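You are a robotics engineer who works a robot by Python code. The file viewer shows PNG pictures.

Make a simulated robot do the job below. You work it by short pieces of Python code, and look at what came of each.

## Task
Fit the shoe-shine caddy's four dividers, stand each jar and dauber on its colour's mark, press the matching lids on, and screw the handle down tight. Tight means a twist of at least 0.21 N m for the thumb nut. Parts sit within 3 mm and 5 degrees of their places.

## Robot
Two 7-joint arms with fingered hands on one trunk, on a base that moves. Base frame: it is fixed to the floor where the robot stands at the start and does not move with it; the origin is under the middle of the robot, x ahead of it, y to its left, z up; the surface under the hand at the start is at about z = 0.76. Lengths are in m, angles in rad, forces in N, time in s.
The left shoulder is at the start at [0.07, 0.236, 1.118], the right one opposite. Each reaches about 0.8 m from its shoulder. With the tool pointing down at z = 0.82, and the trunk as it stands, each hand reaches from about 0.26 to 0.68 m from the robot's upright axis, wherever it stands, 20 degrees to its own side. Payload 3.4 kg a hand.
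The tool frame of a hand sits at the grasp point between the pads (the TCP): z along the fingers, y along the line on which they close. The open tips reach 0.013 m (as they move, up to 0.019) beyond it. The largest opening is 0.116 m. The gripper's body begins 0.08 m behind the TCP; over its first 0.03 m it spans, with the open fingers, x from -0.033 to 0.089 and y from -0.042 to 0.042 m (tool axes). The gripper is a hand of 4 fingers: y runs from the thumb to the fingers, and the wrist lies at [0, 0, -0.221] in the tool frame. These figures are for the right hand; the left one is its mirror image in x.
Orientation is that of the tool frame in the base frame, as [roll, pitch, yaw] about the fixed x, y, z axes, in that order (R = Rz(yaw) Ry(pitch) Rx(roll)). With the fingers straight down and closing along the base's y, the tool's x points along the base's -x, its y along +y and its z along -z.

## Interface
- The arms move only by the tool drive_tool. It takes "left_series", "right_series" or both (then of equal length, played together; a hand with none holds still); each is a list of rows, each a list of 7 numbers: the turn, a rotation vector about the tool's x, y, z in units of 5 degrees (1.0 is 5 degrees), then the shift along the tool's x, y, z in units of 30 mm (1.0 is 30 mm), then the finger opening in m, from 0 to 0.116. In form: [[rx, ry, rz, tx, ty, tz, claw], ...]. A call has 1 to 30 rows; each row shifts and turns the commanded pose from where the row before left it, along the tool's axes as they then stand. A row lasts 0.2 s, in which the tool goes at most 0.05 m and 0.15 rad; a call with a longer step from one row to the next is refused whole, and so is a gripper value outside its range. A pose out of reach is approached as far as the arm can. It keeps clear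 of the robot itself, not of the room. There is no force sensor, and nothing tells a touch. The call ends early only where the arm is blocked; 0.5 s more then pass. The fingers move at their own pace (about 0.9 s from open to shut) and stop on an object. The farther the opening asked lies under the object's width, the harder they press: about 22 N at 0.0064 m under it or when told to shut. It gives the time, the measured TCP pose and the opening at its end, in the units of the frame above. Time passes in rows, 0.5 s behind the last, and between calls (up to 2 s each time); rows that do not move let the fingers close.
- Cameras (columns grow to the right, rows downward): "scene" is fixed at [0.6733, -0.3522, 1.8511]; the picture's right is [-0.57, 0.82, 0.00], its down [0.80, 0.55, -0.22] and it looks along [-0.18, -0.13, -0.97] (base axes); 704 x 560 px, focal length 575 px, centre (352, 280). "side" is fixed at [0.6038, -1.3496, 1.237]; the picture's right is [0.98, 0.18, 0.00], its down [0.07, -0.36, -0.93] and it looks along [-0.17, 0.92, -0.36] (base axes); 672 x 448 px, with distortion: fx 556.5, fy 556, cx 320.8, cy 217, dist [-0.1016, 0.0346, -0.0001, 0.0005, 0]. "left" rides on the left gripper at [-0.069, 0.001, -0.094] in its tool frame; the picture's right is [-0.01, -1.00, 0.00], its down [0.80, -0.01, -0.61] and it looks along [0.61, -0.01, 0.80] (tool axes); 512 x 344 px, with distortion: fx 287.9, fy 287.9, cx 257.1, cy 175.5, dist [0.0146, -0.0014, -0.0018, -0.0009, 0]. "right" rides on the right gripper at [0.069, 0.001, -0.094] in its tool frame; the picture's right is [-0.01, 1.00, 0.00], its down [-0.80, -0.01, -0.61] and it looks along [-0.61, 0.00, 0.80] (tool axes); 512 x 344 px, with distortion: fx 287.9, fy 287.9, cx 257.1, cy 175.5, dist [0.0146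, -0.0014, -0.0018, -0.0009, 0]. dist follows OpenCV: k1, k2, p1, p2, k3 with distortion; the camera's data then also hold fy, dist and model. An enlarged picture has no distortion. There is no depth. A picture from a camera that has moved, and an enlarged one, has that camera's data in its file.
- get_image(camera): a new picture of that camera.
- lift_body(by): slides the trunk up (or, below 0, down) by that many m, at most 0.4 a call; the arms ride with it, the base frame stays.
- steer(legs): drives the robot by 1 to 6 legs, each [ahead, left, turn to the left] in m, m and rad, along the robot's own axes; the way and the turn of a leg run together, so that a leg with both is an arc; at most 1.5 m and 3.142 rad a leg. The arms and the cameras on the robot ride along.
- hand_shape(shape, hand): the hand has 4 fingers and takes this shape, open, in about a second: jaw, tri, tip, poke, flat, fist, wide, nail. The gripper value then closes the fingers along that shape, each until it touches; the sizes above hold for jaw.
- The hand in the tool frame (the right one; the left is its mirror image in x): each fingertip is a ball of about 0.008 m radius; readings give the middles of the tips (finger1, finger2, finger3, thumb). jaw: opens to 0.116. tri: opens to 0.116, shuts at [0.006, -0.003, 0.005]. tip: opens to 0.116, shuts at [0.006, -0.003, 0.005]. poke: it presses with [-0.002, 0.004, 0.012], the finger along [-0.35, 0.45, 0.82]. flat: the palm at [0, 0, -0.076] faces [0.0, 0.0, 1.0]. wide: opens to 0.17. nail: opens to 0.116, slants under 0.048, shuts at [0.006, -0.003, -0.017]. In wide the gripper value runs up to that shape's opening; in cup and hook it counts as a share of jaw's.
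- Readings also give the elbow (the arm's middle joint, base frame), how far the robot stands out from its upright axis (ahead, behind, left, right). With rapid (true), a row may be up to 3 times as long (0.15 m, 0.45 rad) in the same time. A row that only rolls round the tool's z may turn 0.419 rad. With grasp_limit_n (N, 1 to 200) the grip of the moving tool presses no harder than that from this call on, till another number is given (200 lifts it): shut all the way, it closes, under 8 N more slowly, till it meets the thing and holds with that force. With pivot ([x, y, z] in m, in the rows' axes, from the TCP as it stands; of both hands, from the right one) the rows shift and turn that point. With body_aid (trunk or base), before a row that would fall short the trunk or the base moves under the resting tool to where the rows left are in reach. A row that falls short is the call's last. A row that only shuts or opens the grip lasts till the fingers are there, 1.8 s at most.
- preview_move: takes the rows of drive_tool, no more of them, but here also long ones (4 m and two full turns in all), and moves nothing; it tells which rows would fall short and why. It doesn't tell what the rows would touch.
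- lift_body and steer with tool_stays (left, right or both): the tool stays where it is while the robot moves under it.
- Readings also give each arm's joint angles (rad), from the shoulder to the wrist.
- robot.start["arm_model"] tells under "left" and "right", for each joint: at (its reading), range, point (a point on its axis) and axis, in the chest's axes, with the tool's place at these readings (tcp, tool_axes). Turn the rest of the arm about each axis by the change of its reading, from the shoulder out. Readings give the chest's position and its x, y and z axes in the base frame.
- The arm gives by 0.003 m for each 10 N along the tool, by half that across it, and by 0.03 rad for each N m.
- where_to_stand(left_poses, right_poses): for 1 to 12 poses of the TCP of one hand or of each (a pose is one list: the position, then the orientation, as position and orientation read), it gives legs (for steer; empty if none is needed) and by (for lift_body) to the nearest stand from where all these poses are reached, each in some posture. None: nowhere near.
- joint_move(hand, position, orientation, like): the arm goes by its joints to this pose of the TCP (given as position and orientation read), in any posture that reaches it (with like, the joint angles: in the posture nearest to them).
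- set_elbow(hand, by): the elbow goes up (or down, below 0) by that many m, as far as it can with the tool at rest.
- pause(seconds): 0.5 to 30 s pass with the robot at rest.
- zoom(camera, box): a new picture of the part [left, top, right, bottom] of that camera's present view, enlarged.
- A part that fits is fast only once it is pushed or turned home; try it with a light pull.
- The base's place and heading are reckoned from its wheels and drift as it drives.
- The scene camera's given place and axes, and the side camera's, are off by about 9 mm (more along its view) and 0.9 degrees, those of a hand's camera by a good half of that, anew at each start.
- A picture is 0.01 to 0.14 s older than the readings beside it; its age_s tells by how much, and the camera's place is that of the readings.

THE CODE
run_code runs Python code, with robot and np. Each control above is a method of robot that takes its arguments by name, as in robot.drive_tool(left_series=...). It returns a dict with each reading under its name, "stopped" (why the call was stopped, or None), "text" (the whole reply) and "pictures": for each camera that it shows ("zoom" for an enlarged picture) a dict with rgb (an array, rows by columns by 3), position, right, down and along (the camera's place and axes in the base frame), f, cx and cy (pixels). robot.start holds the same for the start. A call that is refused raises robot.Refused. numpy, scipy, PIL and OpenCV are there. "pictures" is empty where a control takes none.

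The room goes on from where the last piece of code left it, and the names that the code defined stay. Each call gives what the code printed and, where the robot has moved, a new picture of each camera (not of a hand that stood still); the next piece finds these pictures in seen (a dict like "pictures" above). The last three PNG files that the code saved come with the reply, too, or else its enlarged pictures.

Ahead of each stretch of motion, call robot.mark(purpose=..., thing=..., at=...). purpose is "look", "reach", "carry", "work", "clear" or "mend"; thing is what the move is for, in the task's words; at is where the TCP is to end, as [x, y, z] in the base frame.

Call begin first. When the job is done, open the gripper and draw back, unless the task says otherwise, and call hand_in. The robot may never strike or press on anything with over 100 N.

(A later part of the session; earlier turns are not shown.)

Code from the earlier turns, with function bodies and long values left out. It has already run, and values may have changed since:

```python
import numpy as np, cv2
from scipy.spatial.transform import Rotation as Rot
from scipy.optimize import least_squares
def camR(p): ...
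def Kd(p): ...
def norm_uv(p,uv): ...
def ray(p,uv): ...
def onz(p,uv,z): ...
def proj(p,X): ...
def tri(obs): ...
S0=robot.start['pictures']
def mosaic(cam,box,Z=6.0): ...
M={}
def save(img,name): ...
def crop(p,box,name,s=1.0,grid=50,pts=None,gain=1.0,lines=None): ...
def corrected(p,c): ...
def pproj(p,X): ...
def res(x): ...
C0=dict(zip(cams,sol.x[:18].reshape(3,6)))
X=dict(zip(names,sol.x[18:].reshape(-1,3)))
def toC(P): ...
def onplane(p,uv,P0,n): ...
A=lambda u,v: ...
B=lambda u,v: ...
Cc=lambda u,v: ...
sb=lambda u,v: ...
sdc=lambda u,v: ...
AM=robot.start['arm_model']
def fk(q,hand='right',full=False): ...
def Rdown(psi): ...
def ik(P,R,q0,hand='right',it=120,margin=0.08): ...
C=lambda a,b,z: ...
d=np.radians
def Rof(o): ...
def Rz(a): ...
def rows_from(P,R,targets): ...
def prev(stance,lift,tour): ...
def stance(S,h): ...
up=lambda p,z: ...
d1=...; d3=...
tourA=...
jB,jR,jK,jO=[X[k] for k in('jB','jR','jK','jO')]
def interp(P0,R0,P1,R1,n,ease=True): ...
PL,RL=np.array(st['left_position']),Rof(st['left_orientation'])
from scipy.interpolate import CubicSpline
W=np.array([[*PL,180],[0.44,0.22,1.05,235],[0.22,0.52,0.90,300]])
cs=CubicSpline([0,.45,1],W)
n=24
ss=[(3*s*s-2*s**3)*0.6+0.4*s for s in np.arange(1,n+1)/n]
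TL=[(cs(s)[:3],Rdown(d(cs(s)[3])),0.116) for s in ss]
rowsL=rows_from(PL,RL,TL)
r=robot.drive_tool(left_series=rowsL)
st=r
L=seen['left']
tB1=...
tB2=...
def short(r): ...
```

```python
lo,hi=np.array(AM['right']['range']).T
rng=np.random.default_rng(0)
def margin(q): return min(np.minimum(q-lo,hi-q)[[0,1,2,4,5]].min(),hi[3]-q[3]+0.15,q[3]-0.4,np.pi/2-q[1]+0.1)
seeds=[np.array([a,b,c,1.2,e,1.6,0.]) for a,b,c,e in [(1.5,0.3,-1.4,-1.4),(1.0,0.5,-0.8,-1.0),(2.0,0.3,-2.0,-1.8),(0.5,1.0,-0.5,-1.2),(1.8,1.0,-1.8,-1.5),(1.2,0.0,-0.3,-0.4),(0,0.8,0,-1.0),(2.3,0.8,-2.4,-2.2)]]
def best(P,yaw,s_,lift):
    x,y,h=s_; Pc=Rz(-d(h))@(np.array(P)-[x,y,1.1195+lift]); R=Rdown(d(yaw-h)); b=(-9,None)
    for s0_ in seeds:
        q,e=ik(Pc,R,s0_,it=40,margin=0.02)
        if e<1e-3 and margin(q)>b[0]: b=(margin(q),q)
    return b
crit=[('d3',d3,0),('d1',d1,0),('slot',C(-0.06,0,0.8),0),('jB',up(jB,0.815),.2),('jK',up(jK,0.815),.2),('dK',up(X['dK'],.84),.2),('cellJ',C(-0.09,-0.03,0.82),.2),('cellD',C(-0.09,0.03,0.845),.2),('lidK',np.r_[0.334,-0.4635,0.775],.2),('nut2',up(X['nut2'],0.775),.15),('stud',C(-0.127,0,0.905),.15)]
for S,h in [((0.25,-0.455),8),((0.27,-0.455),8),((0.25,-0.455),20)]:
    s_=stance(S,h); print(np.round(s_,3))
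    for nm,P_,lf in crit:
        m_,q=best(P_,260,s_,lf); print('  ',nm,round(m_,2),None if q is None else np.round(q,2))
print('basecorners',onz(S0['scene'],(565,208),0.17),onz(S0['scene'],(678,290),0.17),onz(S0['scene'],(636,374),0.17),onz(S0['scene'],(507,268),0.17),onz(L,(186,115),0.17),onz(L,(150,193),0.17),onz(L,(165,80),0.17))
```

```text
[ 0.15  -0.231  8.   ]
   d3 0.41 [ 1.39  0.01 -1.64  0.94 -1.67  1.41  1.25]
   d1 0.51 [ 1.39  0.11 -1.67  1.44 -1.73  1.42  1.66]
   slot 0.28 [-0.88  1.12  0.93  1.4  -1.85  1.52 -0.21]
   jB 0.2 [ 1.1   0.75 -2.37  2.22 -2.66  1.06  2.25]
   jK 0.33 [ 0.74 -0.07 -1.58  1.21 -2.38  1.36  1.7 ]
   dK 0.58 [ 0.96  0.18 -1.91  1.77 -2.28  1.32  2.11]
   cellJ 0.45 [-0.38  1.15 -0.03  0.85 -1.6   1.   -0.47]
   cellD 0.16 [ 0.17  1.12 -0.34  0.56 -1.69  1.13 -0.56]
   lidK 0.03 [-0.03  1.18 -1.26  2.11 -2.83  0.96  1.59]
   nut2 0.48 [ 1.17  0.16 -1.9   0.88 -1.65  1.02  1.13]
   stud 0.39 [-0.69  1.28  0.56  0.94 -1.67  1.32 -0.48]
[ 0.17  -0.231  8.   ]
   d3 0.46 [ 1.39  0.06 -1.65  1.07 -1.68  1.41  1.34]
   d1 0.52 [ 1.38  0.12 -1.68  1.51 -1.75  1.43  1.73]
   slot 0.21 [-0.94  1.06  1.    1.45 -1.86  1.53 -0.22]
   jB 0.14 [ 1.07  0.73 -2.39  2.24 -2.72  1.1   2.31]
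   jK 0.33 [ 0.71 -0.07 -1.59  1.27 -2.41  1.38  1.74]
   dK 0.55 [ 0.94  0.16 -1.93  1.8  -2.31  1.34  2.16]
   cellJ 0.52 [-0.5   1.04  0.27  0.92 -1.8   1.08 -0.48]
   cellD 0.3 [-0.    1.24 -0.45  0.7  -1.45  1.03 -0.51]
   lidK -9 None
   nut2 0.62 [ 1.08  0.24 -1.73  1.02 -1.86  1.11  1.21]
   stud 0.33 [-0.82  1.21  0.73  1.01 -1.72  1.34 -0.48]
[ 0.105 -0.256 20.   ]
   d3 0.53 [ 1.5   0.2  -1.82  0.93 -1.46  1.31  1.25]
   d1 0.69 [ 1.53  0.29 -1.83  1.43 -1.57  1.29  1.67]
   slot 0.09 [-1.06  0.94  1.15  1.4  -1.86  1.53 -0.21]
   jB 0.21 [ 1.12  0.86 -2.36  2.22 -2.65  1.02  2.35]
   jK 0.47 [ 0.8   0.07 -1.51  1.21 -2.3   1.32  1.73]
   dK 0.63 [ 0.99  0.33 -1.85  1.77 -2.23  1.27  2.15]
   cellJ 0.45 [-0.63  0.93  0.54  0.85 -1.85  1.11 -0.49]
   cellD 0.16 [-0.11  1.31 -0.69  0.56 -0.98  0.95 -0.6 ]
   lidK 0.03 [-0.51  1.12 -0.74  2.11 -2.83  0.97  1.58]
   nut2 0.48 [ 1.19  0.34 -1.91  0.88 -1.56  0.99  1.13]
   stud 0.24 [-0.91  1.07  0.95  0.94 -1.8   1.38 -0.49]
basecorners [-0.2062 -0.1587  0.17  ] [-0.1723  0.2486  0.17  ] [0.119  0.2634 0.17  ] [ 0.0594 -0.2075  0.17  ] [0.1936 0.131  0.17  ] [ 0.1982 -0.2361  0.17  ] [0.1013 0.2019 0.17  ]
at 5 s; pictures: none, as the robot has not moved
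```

```python
robot.mark(purpose='reach',thing='short divider',at=[0.57,-0.121,0.80])
r=robot.steer(legs=[[0.113,-0.249,0.207]]); print(r['text']); st=r
```

```text
time: 7.6
left_position: [0.2442, 0.3236, 0.8978]
left_orientation: [3.14, 0.001, -0.836]
left_gripper_width: 0.1159
left_shape: jaw
left_fingertips: [[-0.0192, 0.0653, 0.0047], [0.0186, 0.0665, 0.0048], [0.0191, -0.066, 0.0056], [-0.0198, -0.0658, 0.0056]]
left_joint angles: [1.773, 2.272, -1.672, 2.173, -1.648, 1.688, 0.426]
left_elbow: [-0.0378, 0.2049, 1.0861]
right_position: [0.547, -0.6253, 1.1122]
right_orientation: [3.141, -0.001, -2.93]
right_gripper_width: 0.1159
right_shape: jaw
right_fingertips: [[0.0191, 0.0662, 0.0043], [-0.0188, 0.0657, 0.0054], [-0.0194, -0.0662, 0.0052], [0.0192, -0.0658, 0.0047]]
right_joint angles: [0.534, 2.136, -0.225, 1.808, -1.0, 1.789, 1.655]
right_elbow: [0.2606, -0.6854, 1.2542]
trunk travel left (down, up): [-0.627, 0.313]
robot x, y, heading: [0.1366, -0.2319, 0.217]
stands out: [0.355, 0.263, 0.608, 0.546]
chest position: [0.1406, -0.2318, 1.12]
chest axes: [[0.9779, 0.2092, -0.0008], [-0.2092, 0.9779, 0.0007], [0.0009, -0.0005, 1.0]]
at 8 s; pictures: scene, right, left, side
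```

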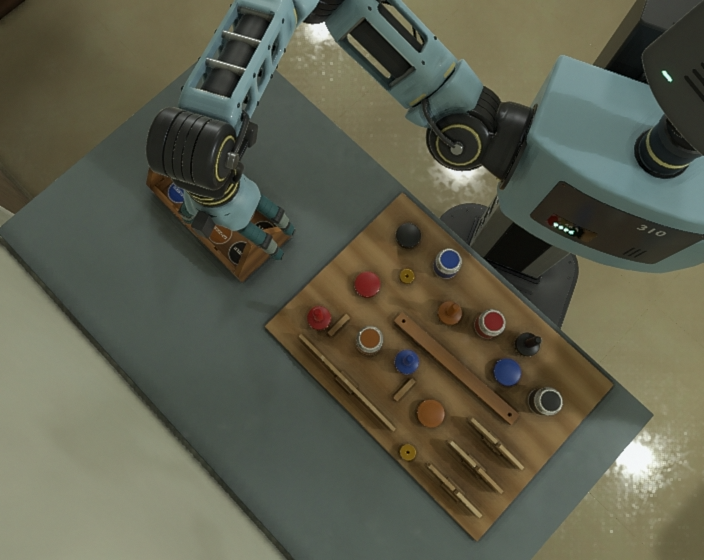

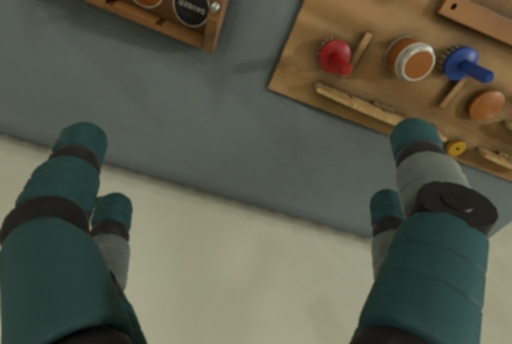

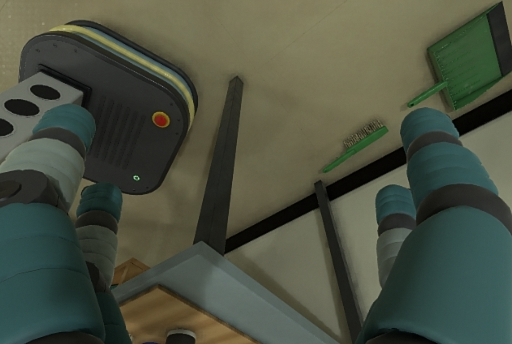

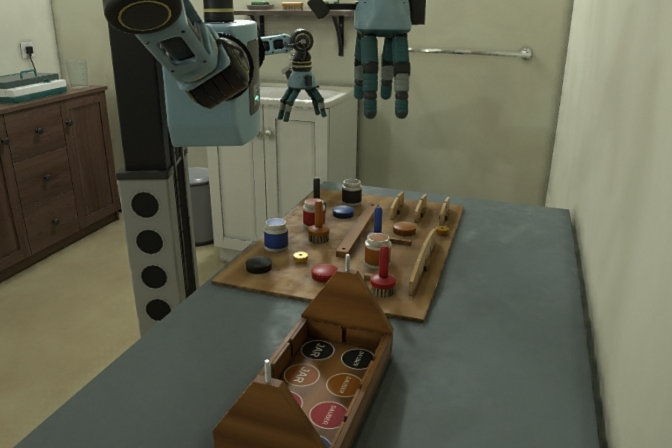

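```python
RD={'right0':robot.start,'sidehands0':robot.start,'scenehand0':robot.start}
M['right1']=mosaic('right',[70,0,512,190],Z=3); RD['right1']=st
M['sidehand1']=mosaic('side',[325,55,437,129],Z=6); RD['sidehand1']=st
M['scenehand1']=mosaic('scene',[190,180,307,273],Z=6); RD['scenehand1']=st
crop(M['right1'],[0,0,1330,575],'a.png',gain=1.3,grid=100)
def tips(r,hand='right'):
    return np.array(r[hand+'_position'])+np.array(r[hand+'_fingertips'])@Rof(r[hand+'_orientation']).T
def circ_img(p,P,rad,n=40):
    uv=pproj(p,P)[0]; z=np.linalg.norm(P-p['position']); v=(P-p['position'])/z
    e1=np.cross(v,[0.3,0.2,1]);e1/=np.linalg.norm(e1);e2=np.cross(v,e1); t=np.linspace(0,2*np.pi,n)
    return pproj(p,P+rad*(np.outer(np.cos(t),e1)+np.outer(np.sin(t),e2)))
p=corrected(M['sidehand1'],C0['side']); crop(p,[0,0,680,450],'b.png',s=2,gain=1.5,lines=[circ_img(p,t,0.008) for t in tips(st)])
p=corrected(M['scenehand1'],C0['scene']); crop(p,[0,0,700,560],'c.png',s=1.6,gain=1.5,lines=[circ_img(p,t,0.008) for t in tips(st)])
```

```text
at 8 s; pictures: a.png, b.png, c.png
```

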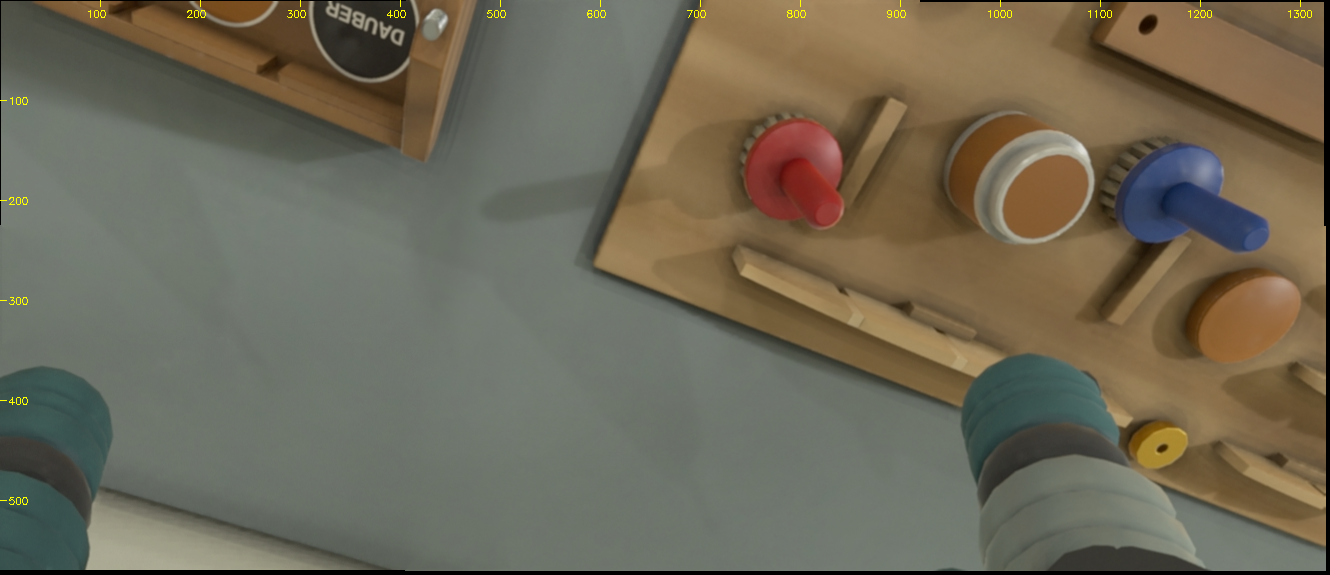

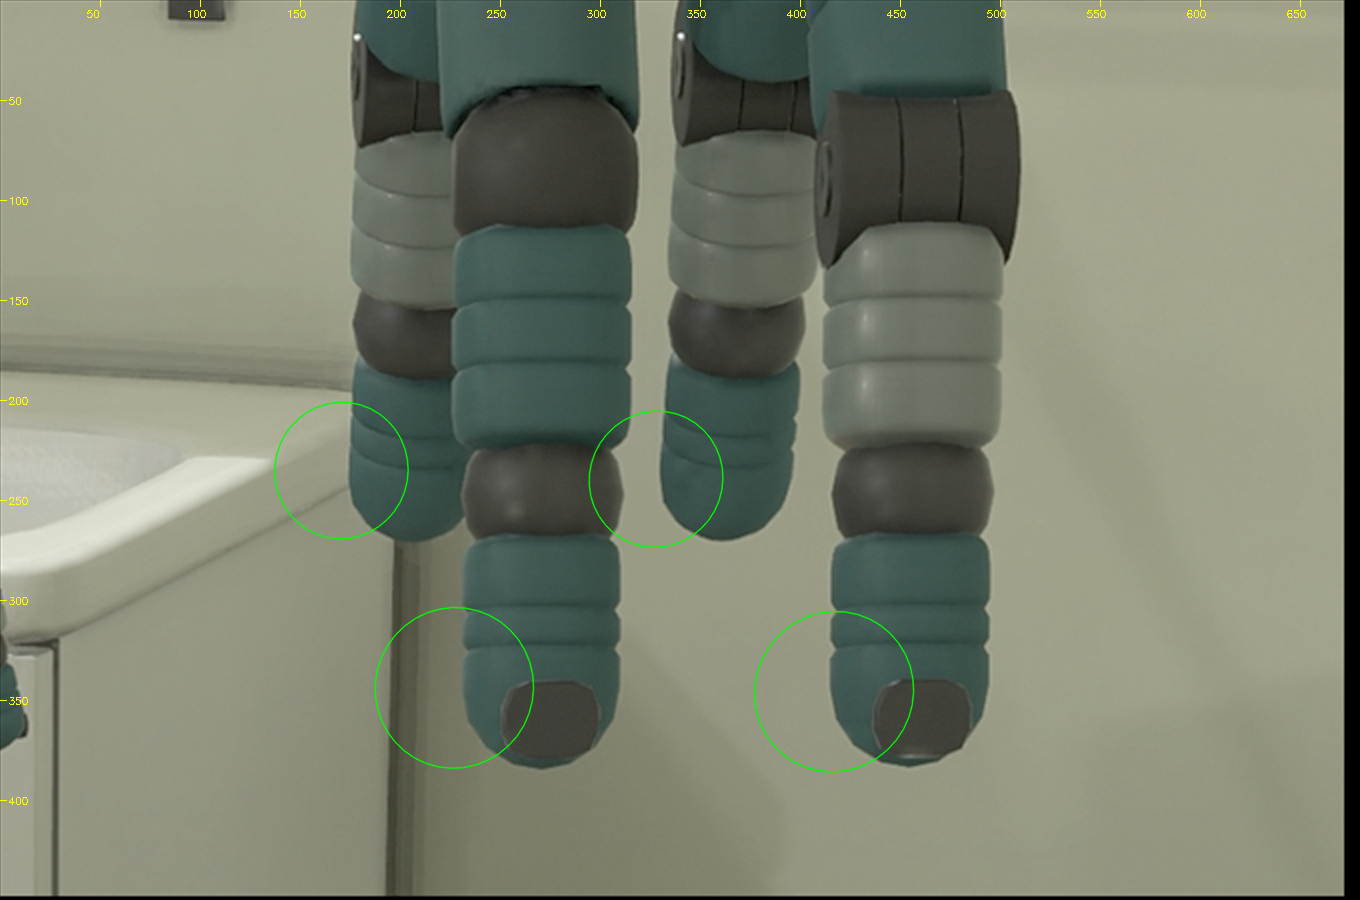

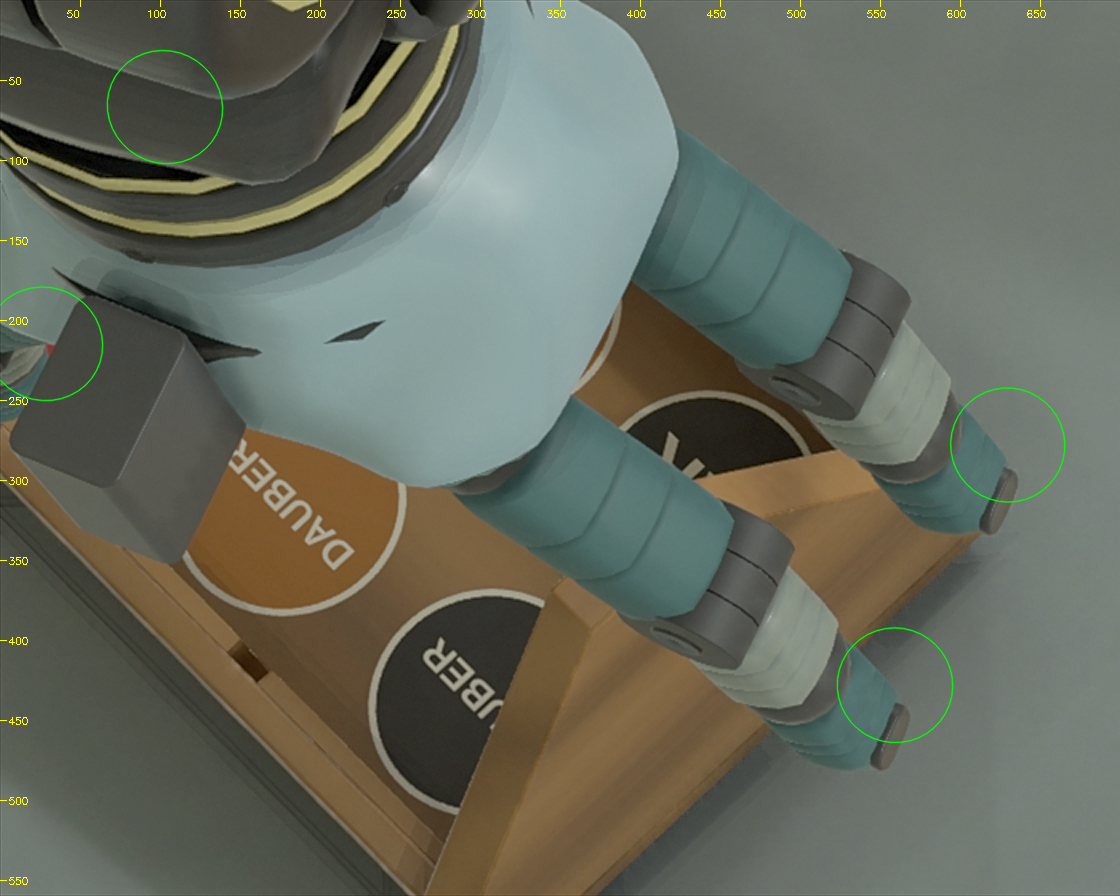

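```python
def chestT(r): 
    R=np.array(r['chest axes']).T; u,s,vt=np.linalg.svd(R); return np.array(r['chest position']),u@vt
def fkw(q,r,full=False):
    c,Rc=chestT(r); p,Rt,pts,axs=fk(q,full=True); return (c+Rc@p,Rc@Rt,c+pts@Rc.T) if full else (c+Rc@p,Rc@Rt)
def ikw(P,R,q0,r,**k):
    c,Rc=chestT(r); return ik(Rc.T@(P-c),Rc.T@R,q0,**k)
qn=np.array(st['right_joint angles']); print(fkw(qn,st)[0],st['right_position'])
Pt=np.array([0.585,-0.33,0.99]); Rt_=Rdown(d(260))
for seed in ([1.39,0.3,-1.3,1.4,-1.5,1.6,1.3],[1.8,0.4,-1.8,1.4,-1.5,1.6,1.3],[2.1,0.4,-2.2,1.4,-1.0,1.6,1.3]):
    q1,e=ikw(Pt,Rt_,seed,st); print(q1,e,fkw(q1,st,True)[2][3])
    for s in np.linspace(0,1,7):
        p,R,pts=fkw(qn+(q1-qn)*s,st,True); print('   ',p,np.degrees(np.arccos(-R[2,2])).round(0),pts[3])
```

```text
[ 0.5453 -0.6234  1.116 ] [0.547, -0.6253, 1.1122]
[ 1.5238  0.9134 -1.2265  1.9998 -1.4649  1.8611  1.4824] 1.2337239670189266e-05 [ 0.4821 -0.6027  1.1217]
code19:13: RuntimeWarning: invalid value encountered in arccos
  p,R,pts=fkw(qn+(q1-qn)*s,st,True); print('   ',p,np.degrees(np.arccos(-R[2,2])).round(0),pts[3])
    [ 0.5453 -0.6234  1.116 ] nan [ 0.2578 -0.6856  1.2564]
    [ 0.5532 -0.6109  1.0666] 7.0 [ 0.2753 -0.7078  1.204 ]
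    [ 0.5673 -0.5732  1.0257] 12.0 [ 0.3073 -0.7141  1.1574]
    [ 0.5817 -0.5176  0.9988] 14.0 [ 0.3499 -0.7049  1.1229]
    [ 0.5908 -0.4531  0.9864] 13.0 [ 0.3976 -0.6816  1.1047]
    [ 0.5918 -0.3883  0.9851] 8.0 [ 0.4438 -0.6465  1.1046]
    [ 0.585 -0.33   0.99 ] nan [ 0.4821 -0.6027  1.1217]
[ 1.9285  0.9417 -1.6858  1.9998 -1.3058  1.6427  1.4409] 1.4363162116678054e-06 [ 0.468  -0.6101  1.1822]
    [ 0.5453 -0.6234  1.116 ] nan [ 0.2578 -0.6856  1.2564]
    [ 0.5546 -0.609   1.0633] 10.0 [ 0.2698 -0.7093  1.2003]
    [ 0.5719 -0.562   1.0223] 17.0 [ 0.302  -0.7156  1.1536]
    [ 0.5872 -0.4955  0.9992] 20.0 [ 0.3477 -0.7056  1.1257]
    [ 0.5931 -0.4255  0.9911] 18.0 [ 0.3973 -0.6823  1.1217]
    [ 0.5898 -0.3667  0.9899] 11.0 [ 0.4404 -0.6491  1.142 ]
    [ 0.585 -0.33   0.99 ] nan [ 0.468  -0.6101  1.1822]
[ 2.3598  0.8367 -2.183   1.9998 -1.1021  1.3958  1.3462] 6.454959859769134e-07 [ 0.4444 -0.5976  1.2516]
    [ 0.5453 -0.6234  1.116 ] nan [ 0.2578 -0.6856  1.2564]
    [ 0.5588 -0.5996  1.0567] 14.0 [ 0.2687 -0.7118  1.1919]
    [ 0.5805 -0.5323  1.0172] 24.0 [ 0.3078 -0.7156  1.1433]
    [ 0.5927 -0.4466  1.0019] 28.0 [ 0.3617 -0.7002  1.1249]
    [ 0.5888 -0.3709  0.9982] 25.0 [ 0.4126 -0.6714  1.1414]
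    [ 0.5801 -0.328   0.9933] 15.0 [ 0.4439 -0.6353  1.1879]
    [ 0.585 -0.33   0.99 ] nan [ 0.4444 -0.5976  1.2516]
at 8 s; pictures: none, as the robot has not moved
```

```python
robot.mark(purpose='reach',thing='short divider',at=[0.565,-0.118,0.795])
r=robot.joint_move(hand='right',position=[0.56,-0.33,0.985],orientation=[float(np.pi),0,float(d(-100))],like=[1.75,0.9,-1.5,2.0,-1.36,1.72,1.46]); print(r['text']); st=r
```

```text
time: 10.7
left_position: [0.2421, 0.3263, 0.8966]
left_orientation: [3.14, 0.001, -0.836]
left_gripper_width: 0.1159
left_shape: jaw
left_fingertips: [[-0.0192, 0.0653, 0.0047], [0.0186, 0.0665, 0.0048], [0.0191, -0.066, 0.0056], [-0.0198, -0.0658, 0.0056]]
left_joint angles: [1.77, 2.274, -1.669, 2.173, -1.646, 1.688, 0.424]
left_elbow: [-0.0377, 0.2068, 1.0884]
right_position: [0.5607, -0.3295, 0.9861]
right_orientation: [-3.14, 0.003, -1.745]
right_gripper_width: 0.1159
right_shape: jaw
right_fingertips: [[0.0191, 0.0662, 0.0043], [-0.0188, 0.0657, 0.0054], [-0.0194, -0.0662, 0.0052], [0.0192, -0.0658, 0.0047]]
right_joint angles: [1.794, 0.983, -1.522, 2.112, -1.344, 1.703, 1.534]
right_elbow: [0.4704, -0.6185, 1.1583]
trunk travel left (down, up): [-0.627, 0.313]
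robot x, y, heading: [0.1367, -0.2319, 0.217]
stands out: [0.471, 0.263, 0.61, 0.509]
chest position: [0.1398, -0.2306, 1.1189]
chest axes: [[0.9779, 0.2092, -0.0012], [-0.2092, 0.9779, -0.0007], [0.001, 0.001, 1.0]]
at 11 s; pictures: scene, right, side
```

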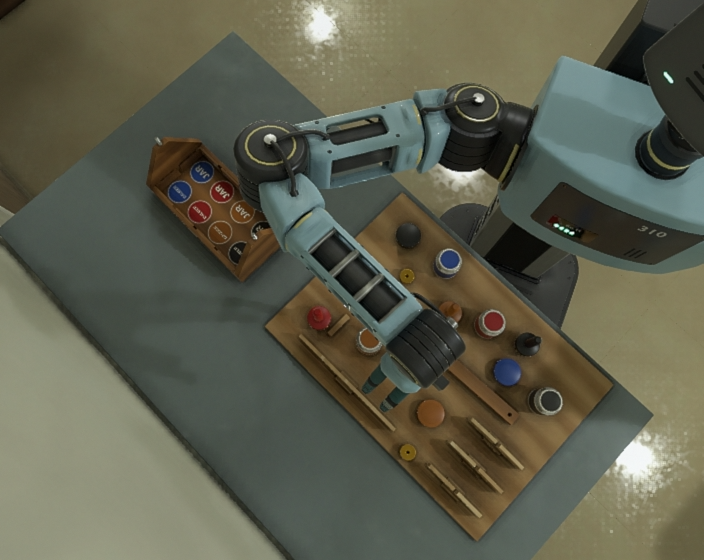

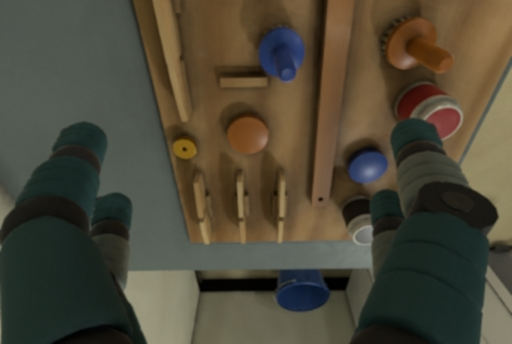

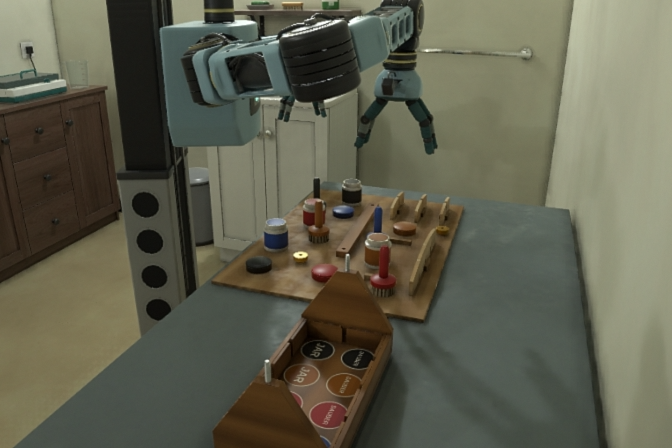

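```python
M['right2']=mosaic('right',[40,0,490,260],Z=4); RD['right2']=st
M['sidehand2']=mosaic('side',[340,88,452,162],Z=6); RD['sidehand2']=st
M['scenehand2']=mosaic('scene',[330,340,447,433],Z=6); RD['scenehand2']=st
crop(M['right2'],[0,0,1800,1040],'a.png',gain=1.3,grid=100)
p=corrected(M['sidehand2'],C0['side']); crop(p,[0,0,680,450],'b.png',s=2,gain=1.5,lines=[circ_img(p,t,0.008) for t in tips(st)])
p=corrected(M['scenehand2'],C0['scene']); crop(p,[0,0,700,560],'c.png',s=1.6,gain=1.5,lines=[circ_img(p,t,0.008) for t in tips(st)])
```

```text
at 11 s; pictures: a.png, b.png, c.png
```

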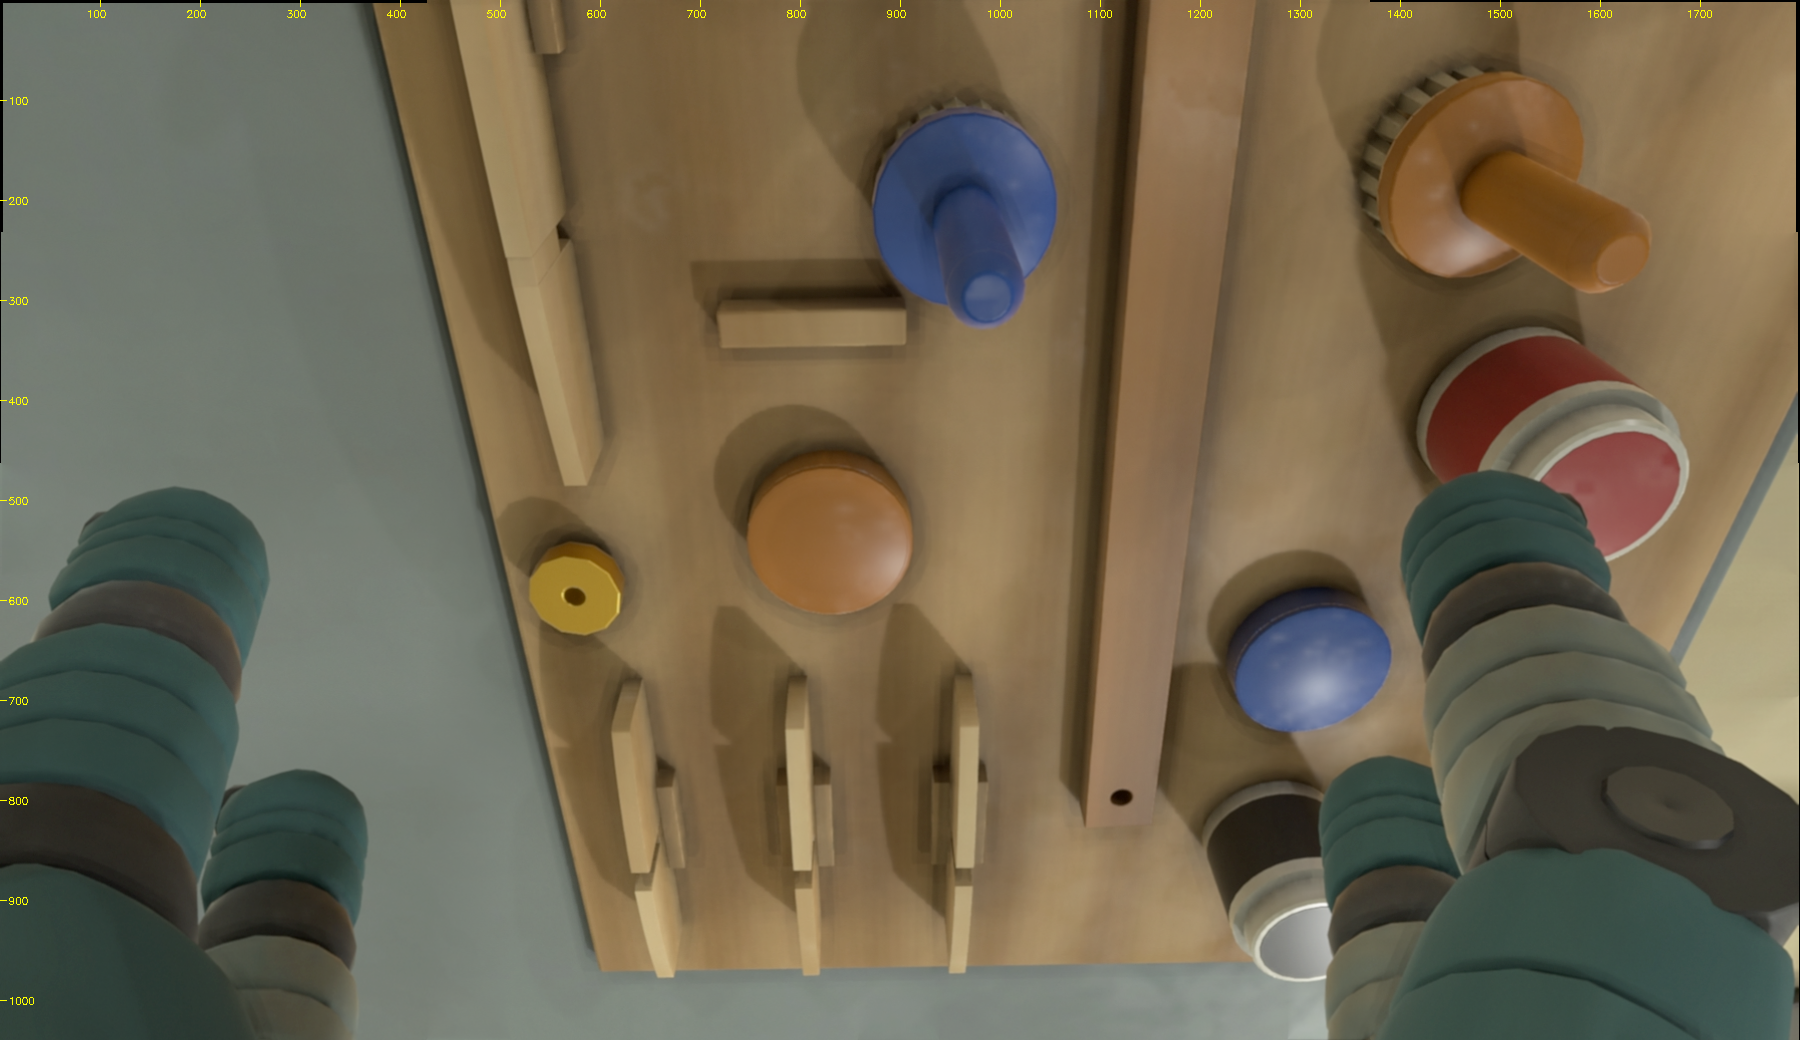

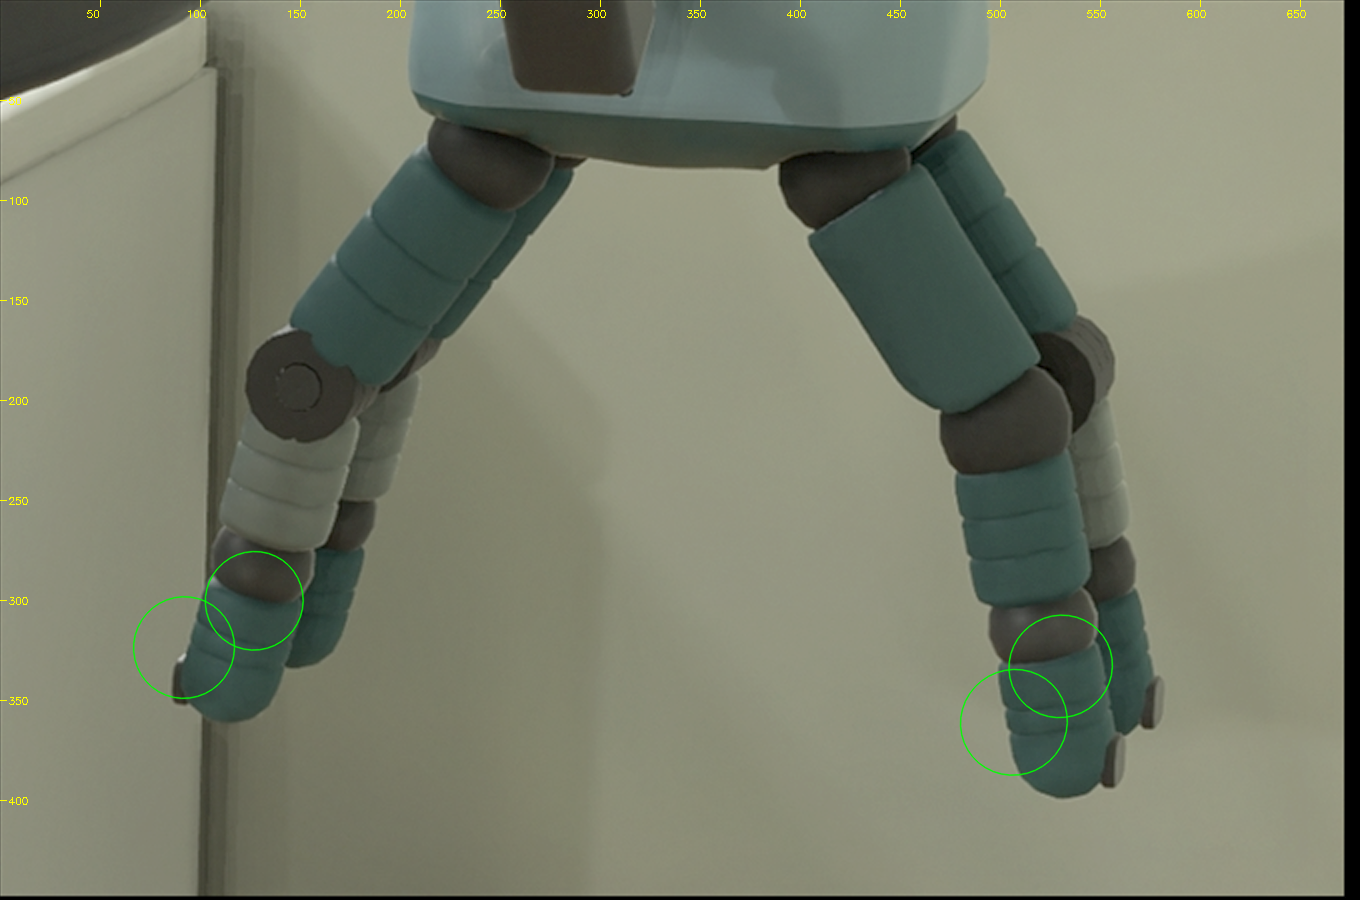

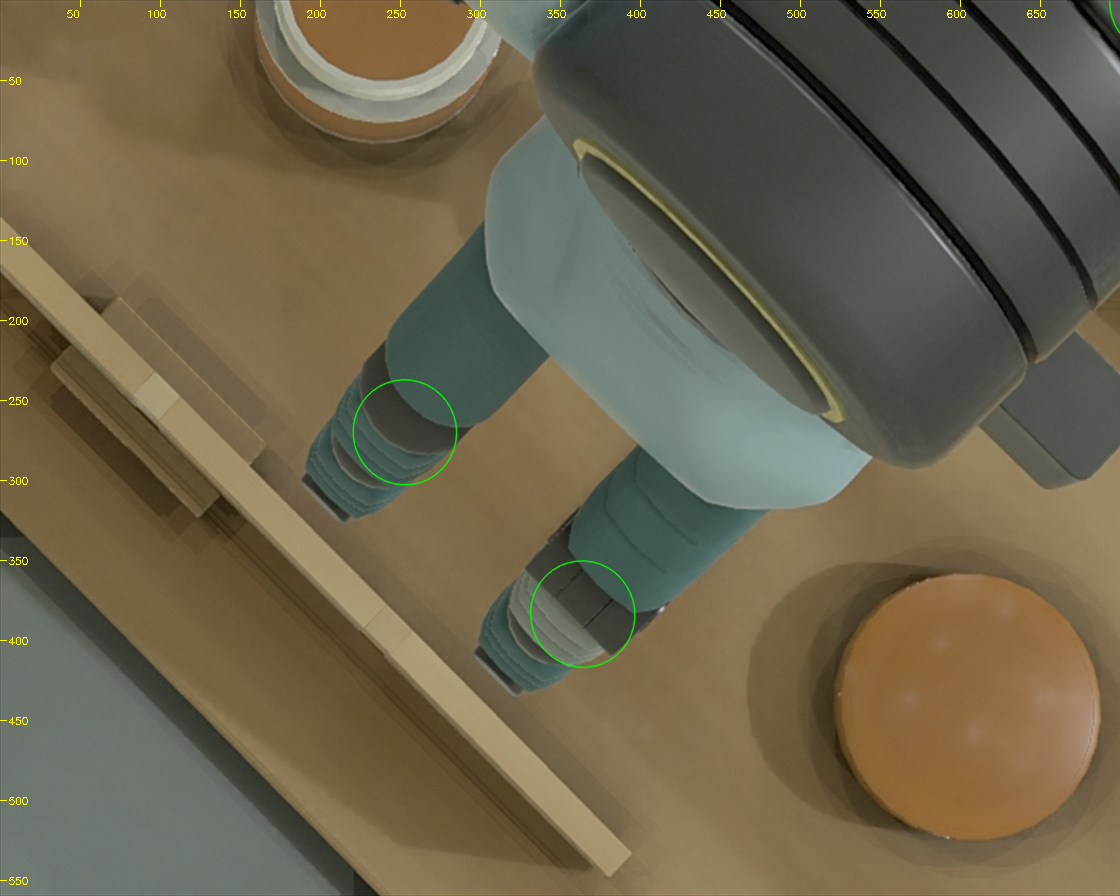

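```python
from scipy.ndimage import map_coordinates, gaussian_filter
def smooth(p,sig=1.0):
    key='_s%.1f'%sig
    base=M.get(p.get('name'),p)
    if key not in base: base[key]=np.stack([gaussian_filter(np.sqrt(p['rgb'][...,c].astype(np.float32))*16,sig) for c in range(3)],-1)
    return base[key]
for k in M: M[k]['name']=k
def edge_match(p,uv,nrm,rg,sig=1.0,sign=0):
    im=smooth(p,sig); s=np.arange(-rg-1,rg+1.01,0.5); tan=np.c_[-nrm[:,1],nrm[:,0]]
    prof=0
    for o in(-1.5,0,1.5):
        Q=uv[:,None,:]+s[None,:,None]*nrm[:,None,:]+o*tan[:,None,:]
        prof=prof+np.stack([map_coordinates(im[...,c],[Q[...,1],Q[...,0]],order=1,mode='nearest') for c in range(3)],-1)/3
    dp=(prof[:,2:]-prof[:,:-2]); g=np.linalg.norm(dp,axis=-1); s=s[1:-1]
    if sign: g=g*(dp.sum(-1)*sign>0)
    w=g*np.exp(-0.5*(s/(0.9*rg))**2); pk=(g[:,1:-1]>=g[:,:-2])&(g[:,1:-1]>=g[:,2:]); w=w[:,1:-1]*pk
    i=w.argmax(1)+1; ar=np.arange(len(uv)); a,b,c=g[ar,i-1],g[ar,i],g[ar,i+1]
    off=s[i]+0.5*np.clip(0.5*(a-c)/np.minimum(a-2*b+c,-1e-9),-1,1)
    H,W=im.shape[:2]; ok=(uv[:,0]>rg+4)&(uv[:,0]<W-rg-5)&(uv[:,1]>rg+4)&(uv[:,1]<H-rg-5)&(w.max(1)>0)
    return off,b*ok
def fit_edges(model,x0,ranges=(6,4,2.5),minstr=2.0,prior=None,sig=1.0,info=False):
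    """model(x)-> list of (view, polyline 3D, sign). residual in px along the image normal"""
    x=np.array(x0,float)
    for rg in ranges:
        data=[]
        for it in model(x):
            p,P3=it[0],it[1]; sg=it[2] if len(it)>2 else 0
            uv=pproj(p,P3); t=np.gradient(uv,axis=0); t/=np.linalg.norm(t,axis=1)[:,None]+1e-12; n=np.c_[t[:,1],-t[:,0]]
            off,g=edge_match(p,uv,n,rg,sig,sg); w=(g>minstr)*np.minimum(1,g/(3*minstr))
            if len(it)>3: w=w*it[3]
            data.append((uv+off[:,None]*n,n,w))
        def rs(x):
            r=[((pproj(it[0],it[1])-q)*n).sum(1)*w for it,(q,n,w) in zip(model(x),data)]
            if prior is not None: r.append(np.array(prior(x)))
            return np.concatenate(r)
        s=least_squares(rs,x,loss='soft_l1' if rg>4 else 'cauchy',f_scale=0.6,x_scale=0.001); x=s.x
    w=np.concatenate([q[2] for q in data]); rr=s.fun[:len(w)][w>0.3]
    stat=(len(rr),len(w),round(float(np.median(np.abs(rr))),2) if len(rr) else None)
    return (x,stat)
def circle3(c,r,t0=0,t1=360,n=60):
    t=np.radians(np.linspace(t0,t1,n)); return np.array(c)+r*np.c_[np.cos(t),np.sin(t),0*t]
def sphere_arc(p,P,rad,a0,a1,n=30):
    v=P-p['position']; D=np.linalg.norm(v); v=v/D
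    e1=np.array(p['right'])-v*(v@p['right']); e1/=np.linalg.norm(e1); e2=np.cross(v,e1); t=np.radians(np.linspace(a0,a1,n))
    return P-v*rad*rad/D+rad*np.sqrt(1-(rad/D)**2)*(np.outer(np.cos(t),e1)+np.outer(np.sin(t),e2))
def fit_tip(p,uv0,D,a0,a1,ranges=(5,3,2)):
    R=camR(p); Pf=lambda x:p['position']+D*(lambda v:v/np.linalg.norm(v))(R@np.array([x[0],x[1],1.]))
    x0=(np.array(uv0)-[p['cx'],p['cy']])/p['f']
    x,stt=fit_edges(lambda x:[(p,sphere_arc(p,Pf(x),0.0079,a0,a1))],x0,ranges)
    return x*p['f']+[p['cx'],p['cy']],stt,pproj(p,sphere_arc(p,Pf(x),0.0079,a0,a1))
TIP0=np.array([[0.019,0.066,0.005],[-0.019,0.066,0.005],[-0.019,-0.066,0.005],[0.019,-0.066,0.005]])
def toolpose(r): return np.array(r['right_position']),Rof(r['right_orientation'])
# nominal camera mount from readings
for v in ['right0','right1','right2']:
    P_,R_=toolpose(RD[v]); print(v,R_.T@(M[v]['position']-P_),Rot.from_matrix(R_.T@camR(M[v])).as_rotvec())
TOBS={}
guess={'sidehand1':{0:((207.8,237.3),60,180),1:((363,237),0,180),2:((454.8,343.8),0,180),3:((270.5,344.8),0,180)},
'sidehand2':{0:((116,335),10,130),3:((531,373),60,180),1:((151,308),10,100)},
'scenehand1':{0:((595,298),70,140),1:((530,446),70,140)},
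'right2':{0:((1490,556),170,300),1:((1388,818),170,300),2:((298,830),240,370),3:((178,568),240,370)}}
out=[]
for v,G in guess.items():
    p=corrected(M[v],C0[M[v]['cam']]); P_,R_=toolpose(RD[v]); TOBS[v]={}; Ls=[]
    for i,(uv,a0,a1) in G.items():
        D=np.linalg.norm(P_+R_@TIP0[i]-p['position']); q,stt,Lx=fit_tip(p,uv,D,a0,a1,(12,6,3) if v=='right2' else (5,3,2)); TOBS[v][i]=q; Ls.append(Lx); print(v,i,q,stt)
    out.append(crop(p,[0,0,680,450] if v!='right2' else [0,400,1700,1000],None,s=1 if v!='right2' else 0.8,gain=1.5,lines=Ls,pts=list(TOBS[v].values())))
save(np.hstack(out[:2]),'a.png'); save(out[2],'b.png'); save(out[3],'c.png')
```

```text
right0 [ 0.0713  0.0006 -0.0946] [-0.511  -0.5127  1.5165]
right1 [ 0.0698  0.0014 -0.097 ] [-0.5089 -0.5118  1.5199]
right2 [ 0.0695  0.0002 -0.0936] [-0.5091 -0.5113  1.5195]
sidehand1 0 [206.4785 236.8566] (30, 30, 0.15)
sidehand1 1 [361.9745 236.1381] (30, 30, 0.18)
sidehand1 2 [454.2571 342.8673] (30, 30, 0.25)
sidehand1 3 [270.1132 343.7916] (30, 30, 0.23)
sidehand2 0 [114.8229 335.7862] (30, 30, 0.08)
sidehand2 3 [532.0911 372.401 ] (30, 30, 0.1)
sidehand2 1 [147.4485 309.132 ] (30, 30, 0.11)
scenehand1 0 [592.1764 297.8472] (30, 30, 0.33)
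scenehand1 1 [526.5147 445.2176] (30, 30, 0.34)
right2 0 [1488.6682  551.7707] (30, 30, 0.73)
right2 1 [1390.5211  824.0277] (30, 30, 0.5)
right2 2 [294.0151 837.4003] (30, 30, 0.44)
right2 3 [178.9305 569.0342] (30, 30, 0.72)
at 11 s; pictures: a.png, b.png, c.png
```

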